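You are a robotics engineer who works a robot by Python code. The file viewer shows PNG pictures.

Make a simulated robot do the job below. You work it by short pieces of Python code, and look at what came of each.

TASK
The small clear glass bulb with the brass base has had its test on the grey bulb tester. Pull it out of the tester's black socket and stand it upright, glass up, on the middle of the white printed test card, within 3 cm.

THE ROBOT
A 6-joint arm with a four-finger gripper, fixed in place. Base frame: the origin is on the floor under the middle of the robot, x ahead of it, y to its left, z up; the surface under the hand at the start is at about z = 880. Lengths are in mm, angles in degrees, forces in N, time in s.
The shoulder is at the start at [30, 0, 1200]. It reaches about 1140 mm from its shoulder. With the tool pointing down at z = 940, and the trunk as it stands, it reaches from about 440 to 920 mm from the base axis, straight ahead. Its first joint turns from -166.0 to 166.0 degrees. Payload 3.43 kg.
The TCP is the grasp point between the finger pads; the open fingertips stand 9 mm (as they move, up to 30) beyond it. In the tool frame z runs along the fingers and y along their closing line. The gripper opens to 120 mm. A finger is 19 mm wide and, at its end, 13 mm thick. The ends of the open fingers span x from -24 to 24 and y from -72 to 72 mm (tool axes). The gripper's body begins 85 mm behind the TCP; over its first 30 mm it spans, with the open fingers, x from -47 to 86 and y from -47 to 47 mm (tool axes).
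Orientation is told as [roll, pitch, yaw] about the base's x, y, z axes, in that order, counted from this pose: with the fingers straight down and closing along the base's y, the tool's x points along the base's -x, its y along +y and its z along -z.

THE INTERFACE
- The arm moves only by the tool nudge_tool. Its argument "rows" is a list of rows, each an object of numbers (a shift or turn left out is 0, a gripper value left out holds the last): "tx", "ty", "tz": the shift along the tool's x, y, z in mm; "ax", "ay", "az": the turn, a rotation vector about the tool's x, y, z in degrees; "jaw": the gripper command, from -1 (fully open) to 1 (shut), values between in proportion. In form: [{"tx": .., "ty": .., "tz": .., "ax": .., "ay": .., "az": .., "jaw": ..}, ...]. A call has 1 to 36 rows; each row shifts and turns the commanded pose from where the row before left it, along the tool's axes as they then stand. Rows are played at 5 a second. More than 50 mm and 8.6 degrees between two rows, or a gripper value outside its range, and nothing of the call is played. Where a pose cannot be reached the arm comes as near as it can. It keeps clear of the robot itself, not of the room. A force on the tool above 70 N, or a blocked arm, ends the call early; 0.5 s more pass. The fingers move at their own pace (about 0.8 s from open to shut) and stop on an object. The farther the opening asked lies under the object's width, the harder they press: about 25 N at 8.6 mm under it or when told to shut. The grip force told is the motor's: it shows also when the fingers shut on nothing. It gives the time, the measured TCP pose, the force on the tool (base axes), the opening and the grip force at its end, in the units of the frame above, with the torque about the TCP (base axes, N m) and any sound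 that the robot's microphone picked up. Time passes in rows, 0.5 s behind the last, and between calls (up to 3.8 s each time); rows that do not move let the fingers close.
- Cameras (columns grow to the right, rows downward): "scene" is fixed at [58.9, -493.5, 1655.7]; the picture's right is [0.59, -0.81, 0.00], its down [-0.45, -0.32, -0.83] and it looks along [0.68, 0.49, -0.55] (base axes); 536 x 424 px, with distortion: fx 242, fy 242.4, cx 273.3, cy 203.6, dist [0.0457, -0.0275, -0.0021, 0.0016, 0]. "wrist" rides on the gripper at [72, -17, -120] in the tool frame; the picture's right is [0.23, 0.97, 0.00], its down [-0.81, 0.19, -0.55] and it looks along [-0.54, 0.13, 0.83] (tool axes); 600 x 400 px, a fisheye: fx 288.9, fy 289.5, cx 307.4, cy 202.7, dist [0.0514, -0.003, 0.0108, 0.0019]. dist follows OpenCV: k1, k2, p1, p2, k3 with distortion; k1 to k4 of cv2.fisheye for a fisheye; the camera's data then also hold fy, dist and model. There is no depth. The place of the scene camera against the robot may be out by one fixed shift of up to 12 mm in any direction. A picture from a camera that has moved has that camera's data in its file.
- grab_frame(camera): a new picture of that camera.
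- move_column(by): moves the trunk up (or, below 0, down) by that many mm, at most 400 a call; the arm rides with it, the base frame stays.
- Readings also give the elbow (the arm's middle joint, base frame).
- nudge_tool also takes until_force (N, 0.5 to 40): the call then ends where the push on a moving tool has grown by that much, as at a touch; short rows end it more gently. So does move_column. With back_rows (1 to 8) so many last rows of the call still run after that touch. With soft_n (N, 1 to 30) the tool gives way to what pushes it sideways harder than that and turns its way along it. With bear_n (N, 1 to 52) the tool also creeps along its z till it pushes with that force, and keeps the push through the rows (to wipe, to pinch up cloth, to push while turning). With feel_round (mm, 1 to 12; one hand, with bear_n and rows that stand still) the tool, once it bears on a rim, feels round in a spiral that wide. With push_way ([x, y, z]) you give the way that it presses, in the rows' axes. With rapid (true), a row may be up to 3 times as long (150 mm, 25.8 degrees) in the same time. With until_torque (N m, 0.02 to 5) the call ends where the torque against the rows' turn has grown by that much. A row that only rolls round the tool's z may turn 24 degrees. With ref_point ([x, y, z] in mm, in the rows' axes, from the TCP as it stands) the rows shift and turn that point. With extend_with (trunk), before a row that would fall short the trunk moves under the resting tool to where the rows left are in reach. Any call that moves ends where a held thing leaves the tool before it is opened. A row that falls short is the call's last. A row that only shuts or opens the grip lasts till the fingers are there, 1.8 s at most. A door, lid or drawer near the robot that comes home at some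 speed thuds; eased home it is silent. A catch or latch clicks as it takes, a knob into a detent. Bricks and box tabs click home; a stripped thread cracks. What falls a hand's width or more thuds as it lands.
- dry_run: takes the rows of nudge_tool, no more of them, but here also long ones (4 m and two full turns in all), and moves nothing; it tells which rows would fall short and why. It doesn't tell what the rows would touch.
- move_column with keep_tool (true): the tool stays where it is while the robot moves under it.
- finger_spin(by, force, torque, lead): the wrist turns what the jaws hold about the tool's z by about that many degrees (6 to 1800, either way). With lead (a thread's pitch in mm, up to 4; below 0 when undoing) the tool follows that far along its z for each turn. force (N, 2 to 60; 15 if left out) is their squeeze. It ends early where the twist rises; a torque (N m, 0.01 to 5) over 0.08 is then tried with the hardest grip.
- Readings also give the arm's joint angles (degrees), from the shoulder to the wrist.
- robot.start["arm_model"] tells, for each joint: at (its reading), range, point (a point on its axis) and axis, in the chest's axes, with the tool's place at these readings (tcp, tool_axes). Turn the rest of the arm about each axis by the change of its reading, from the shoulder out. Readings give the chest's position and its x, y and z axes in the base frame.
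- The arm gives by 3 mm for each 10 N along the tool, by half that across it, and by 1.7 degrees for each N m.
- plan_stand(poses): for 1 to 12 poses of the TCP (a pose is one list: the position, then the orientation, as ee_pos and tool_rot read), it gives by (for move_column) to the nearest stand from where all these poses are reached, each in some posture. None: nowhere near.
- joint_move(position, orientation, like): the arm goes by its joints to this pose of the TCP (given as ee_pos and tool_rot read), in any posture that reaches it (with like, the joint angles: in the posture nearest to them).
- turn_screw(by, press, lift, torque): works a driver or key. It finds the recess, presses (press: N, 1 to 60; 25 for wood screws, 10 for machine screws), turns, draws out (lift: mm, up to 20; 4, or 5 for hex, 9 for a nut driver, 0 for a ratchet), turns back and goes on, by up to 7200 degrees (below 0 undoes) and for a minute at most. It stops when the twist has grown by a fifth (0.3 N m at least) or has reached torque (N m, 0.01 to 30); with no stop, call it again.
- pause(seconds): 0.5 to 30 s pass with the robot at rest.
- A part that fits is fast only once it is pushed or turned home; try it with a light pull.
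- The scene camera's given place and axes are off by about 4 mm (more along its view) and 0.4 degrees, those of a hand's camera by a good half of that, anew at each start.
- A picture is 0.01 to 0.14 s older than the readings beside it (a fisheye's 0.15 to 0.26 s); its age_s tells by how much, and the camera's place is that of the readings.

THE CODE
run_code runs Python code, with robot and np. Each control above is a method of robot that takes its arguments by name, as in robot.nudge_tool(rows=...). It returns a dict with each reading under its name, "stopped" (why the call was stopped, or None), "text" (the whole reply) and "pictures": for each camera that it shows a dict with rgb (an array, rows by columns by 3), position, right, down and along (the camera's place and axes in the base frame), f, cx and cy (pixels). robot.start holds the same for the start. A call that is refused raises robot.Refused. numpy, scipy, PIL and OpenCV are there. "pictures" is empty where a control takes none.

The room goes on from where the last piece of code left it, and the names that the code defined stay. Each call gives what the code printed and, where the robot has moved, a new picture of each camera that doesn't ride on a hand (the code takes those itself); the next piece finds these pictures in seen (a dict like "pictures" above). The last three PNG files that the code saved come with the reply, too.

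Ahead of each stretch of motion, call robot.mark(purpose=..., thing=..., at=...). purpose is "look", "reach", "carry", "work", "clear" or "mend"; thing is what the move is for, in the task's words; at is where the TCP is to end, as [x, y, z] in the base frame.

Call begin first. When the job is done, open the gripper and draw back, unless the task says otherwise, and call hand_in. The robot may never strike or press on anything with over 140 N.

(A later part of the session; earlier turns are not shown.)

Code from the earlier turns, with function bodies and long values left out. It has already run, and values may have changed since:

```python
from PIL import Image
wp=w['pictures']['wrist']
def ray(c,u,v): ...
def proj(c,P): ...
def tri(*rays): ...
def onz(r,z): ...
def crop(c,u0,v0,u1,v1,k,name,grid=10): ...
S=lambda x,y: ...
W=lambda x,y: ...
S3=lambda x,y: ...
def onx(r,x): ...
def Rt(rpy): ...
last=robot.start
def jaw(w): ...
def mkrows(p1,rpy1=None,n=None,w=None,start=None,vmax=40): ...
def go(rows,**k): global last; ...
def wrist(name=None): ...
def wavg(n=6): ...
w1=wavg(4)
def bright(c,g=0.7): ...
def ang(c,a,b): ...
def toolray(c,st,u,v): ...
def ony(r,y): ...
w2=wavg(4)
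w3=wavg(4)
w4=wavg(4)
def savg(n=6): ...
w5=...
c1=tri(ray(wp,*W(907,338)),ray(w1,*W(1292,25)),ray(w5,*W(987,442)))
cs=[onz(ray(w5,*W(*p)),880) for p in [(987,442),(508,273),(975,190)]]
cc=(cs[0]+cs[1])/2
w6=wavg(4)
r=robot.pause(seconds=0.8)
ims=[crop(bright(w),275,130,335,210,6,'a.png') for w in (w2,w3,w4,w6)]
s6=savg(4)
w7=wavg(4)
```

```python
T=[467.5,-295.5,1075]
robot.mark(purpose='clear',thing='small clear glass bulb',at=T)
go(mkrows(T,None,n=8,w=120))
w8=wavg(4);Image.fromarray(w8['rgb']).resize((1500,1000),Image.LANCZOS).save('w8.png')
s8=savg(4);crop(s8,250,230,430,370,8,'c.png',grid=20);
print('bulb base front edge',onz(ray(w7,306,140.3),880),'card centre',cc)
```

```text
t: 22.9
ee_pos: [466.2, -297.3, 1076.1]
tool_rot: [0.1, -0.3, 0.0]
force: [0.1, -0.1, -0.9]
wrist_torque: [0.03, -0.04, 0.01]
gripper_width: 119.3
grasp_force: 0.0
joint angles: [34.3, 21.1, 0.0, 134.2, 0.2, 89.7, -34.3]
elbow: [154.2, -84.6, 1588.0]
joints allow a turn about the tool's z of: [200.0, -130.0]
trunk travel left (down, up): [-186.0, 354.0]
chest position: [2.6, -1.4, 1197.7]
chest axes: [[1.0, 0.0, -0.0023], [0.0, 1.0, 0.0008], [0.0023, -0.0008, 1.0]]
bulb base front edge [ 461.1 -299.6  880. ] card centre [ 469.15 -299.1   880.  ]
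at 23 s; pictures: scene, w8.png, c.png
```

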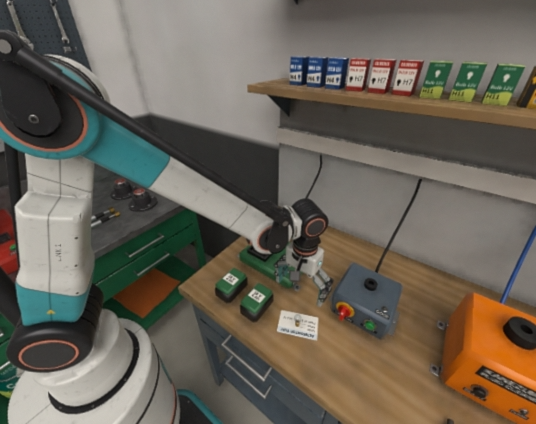

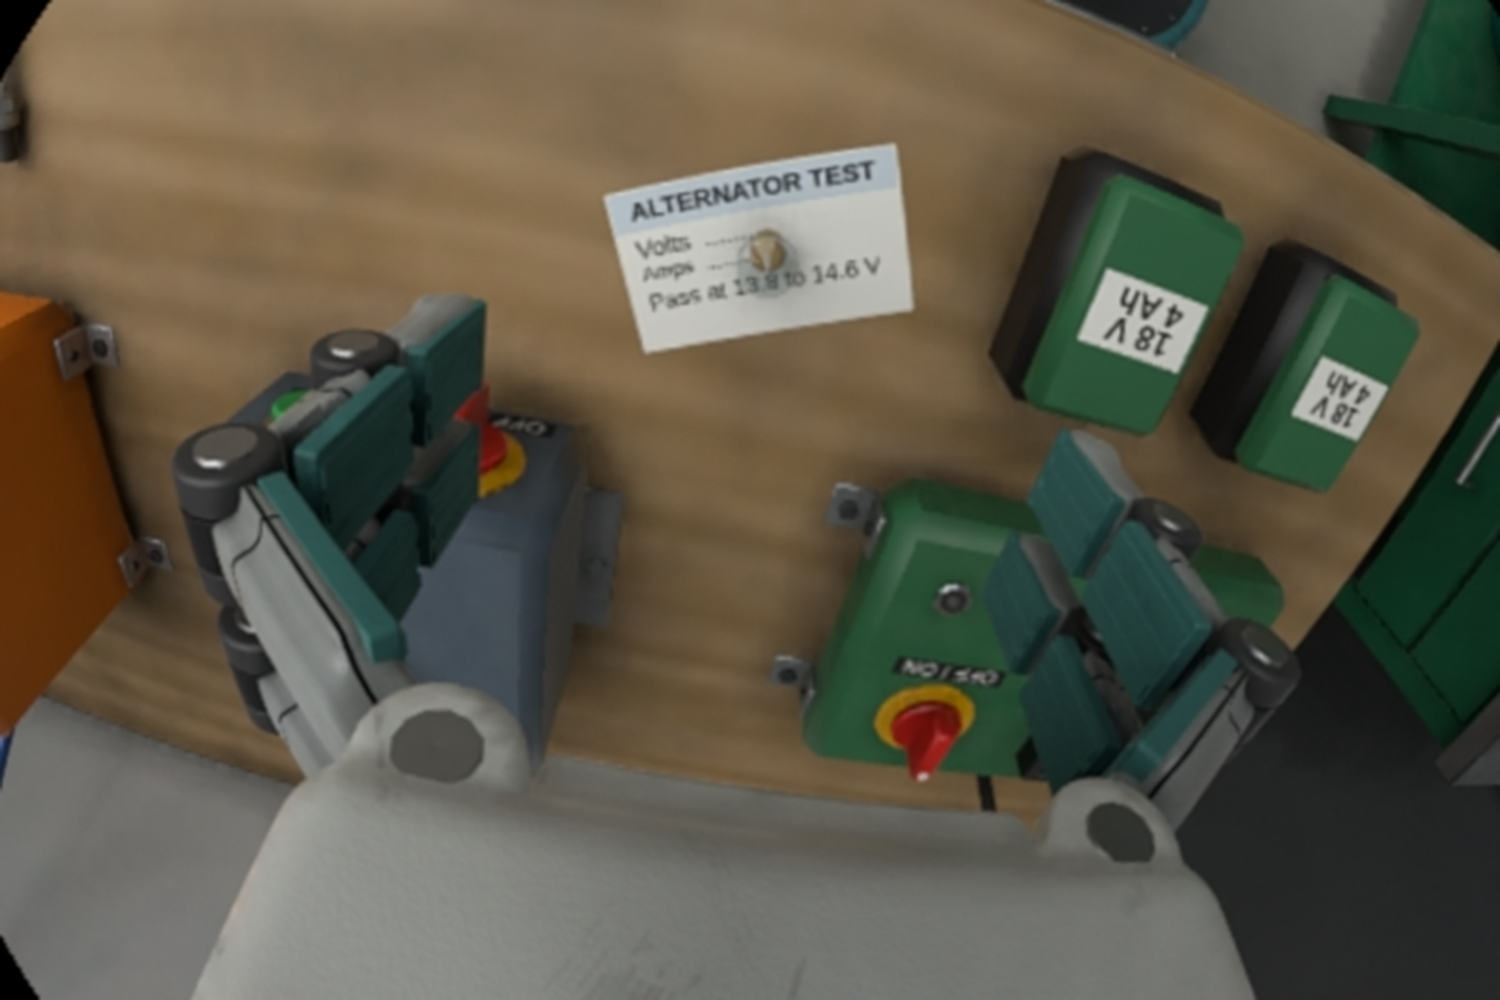

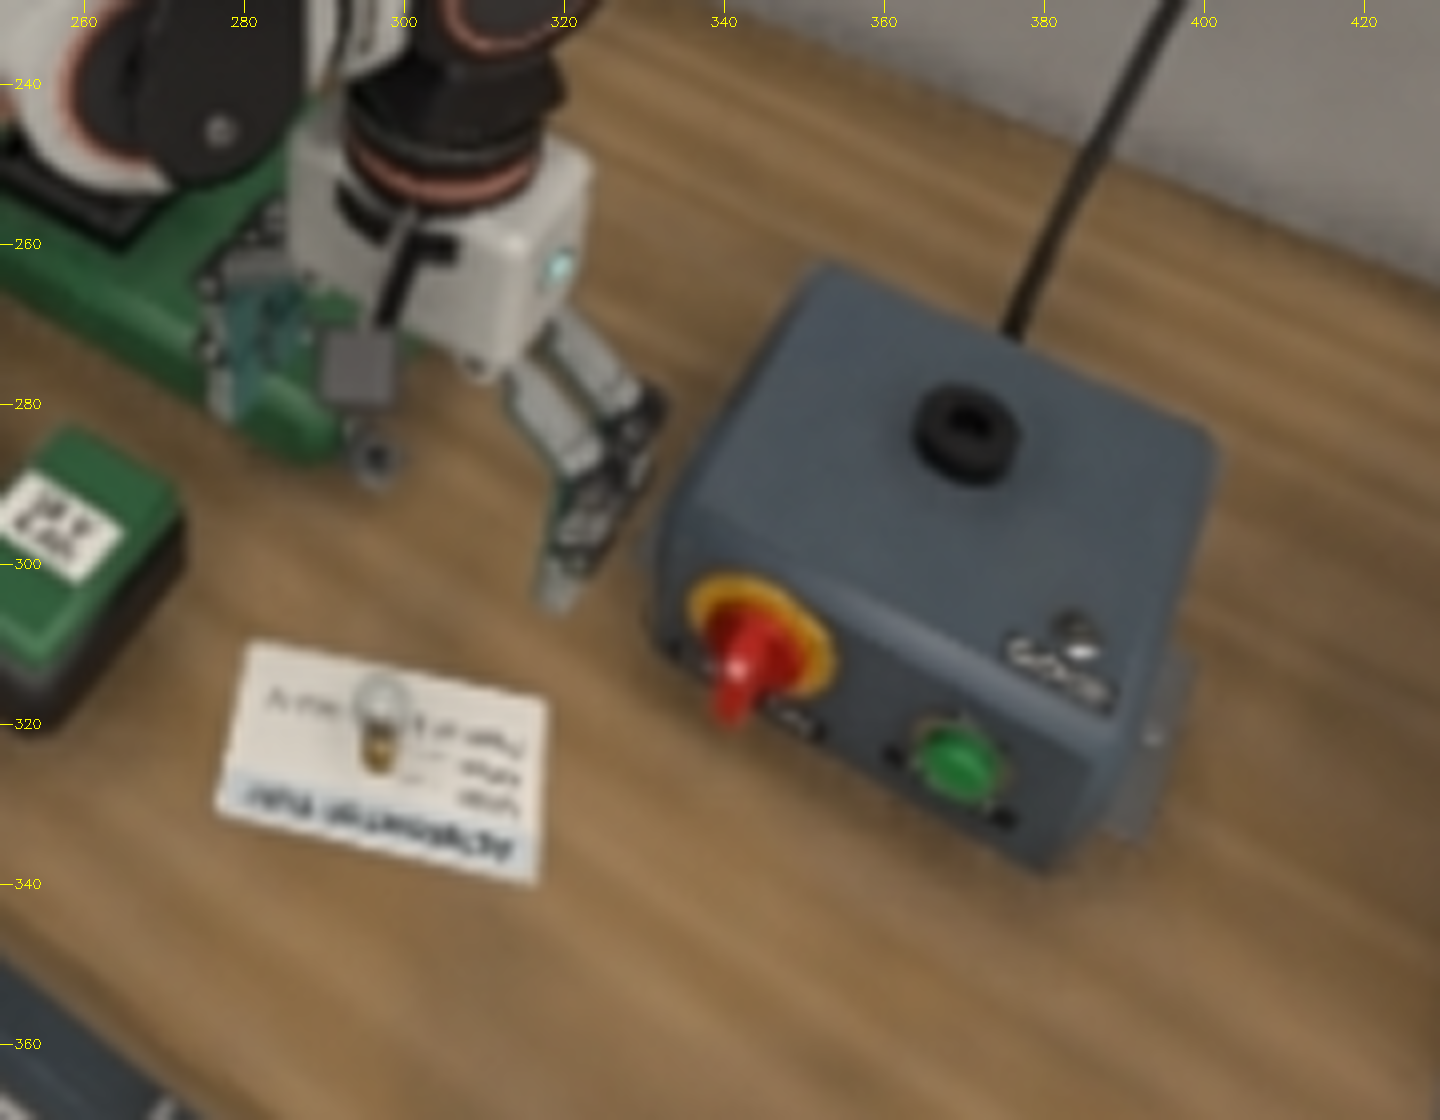

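Request:
hand_in()

```text
Handed in.
```

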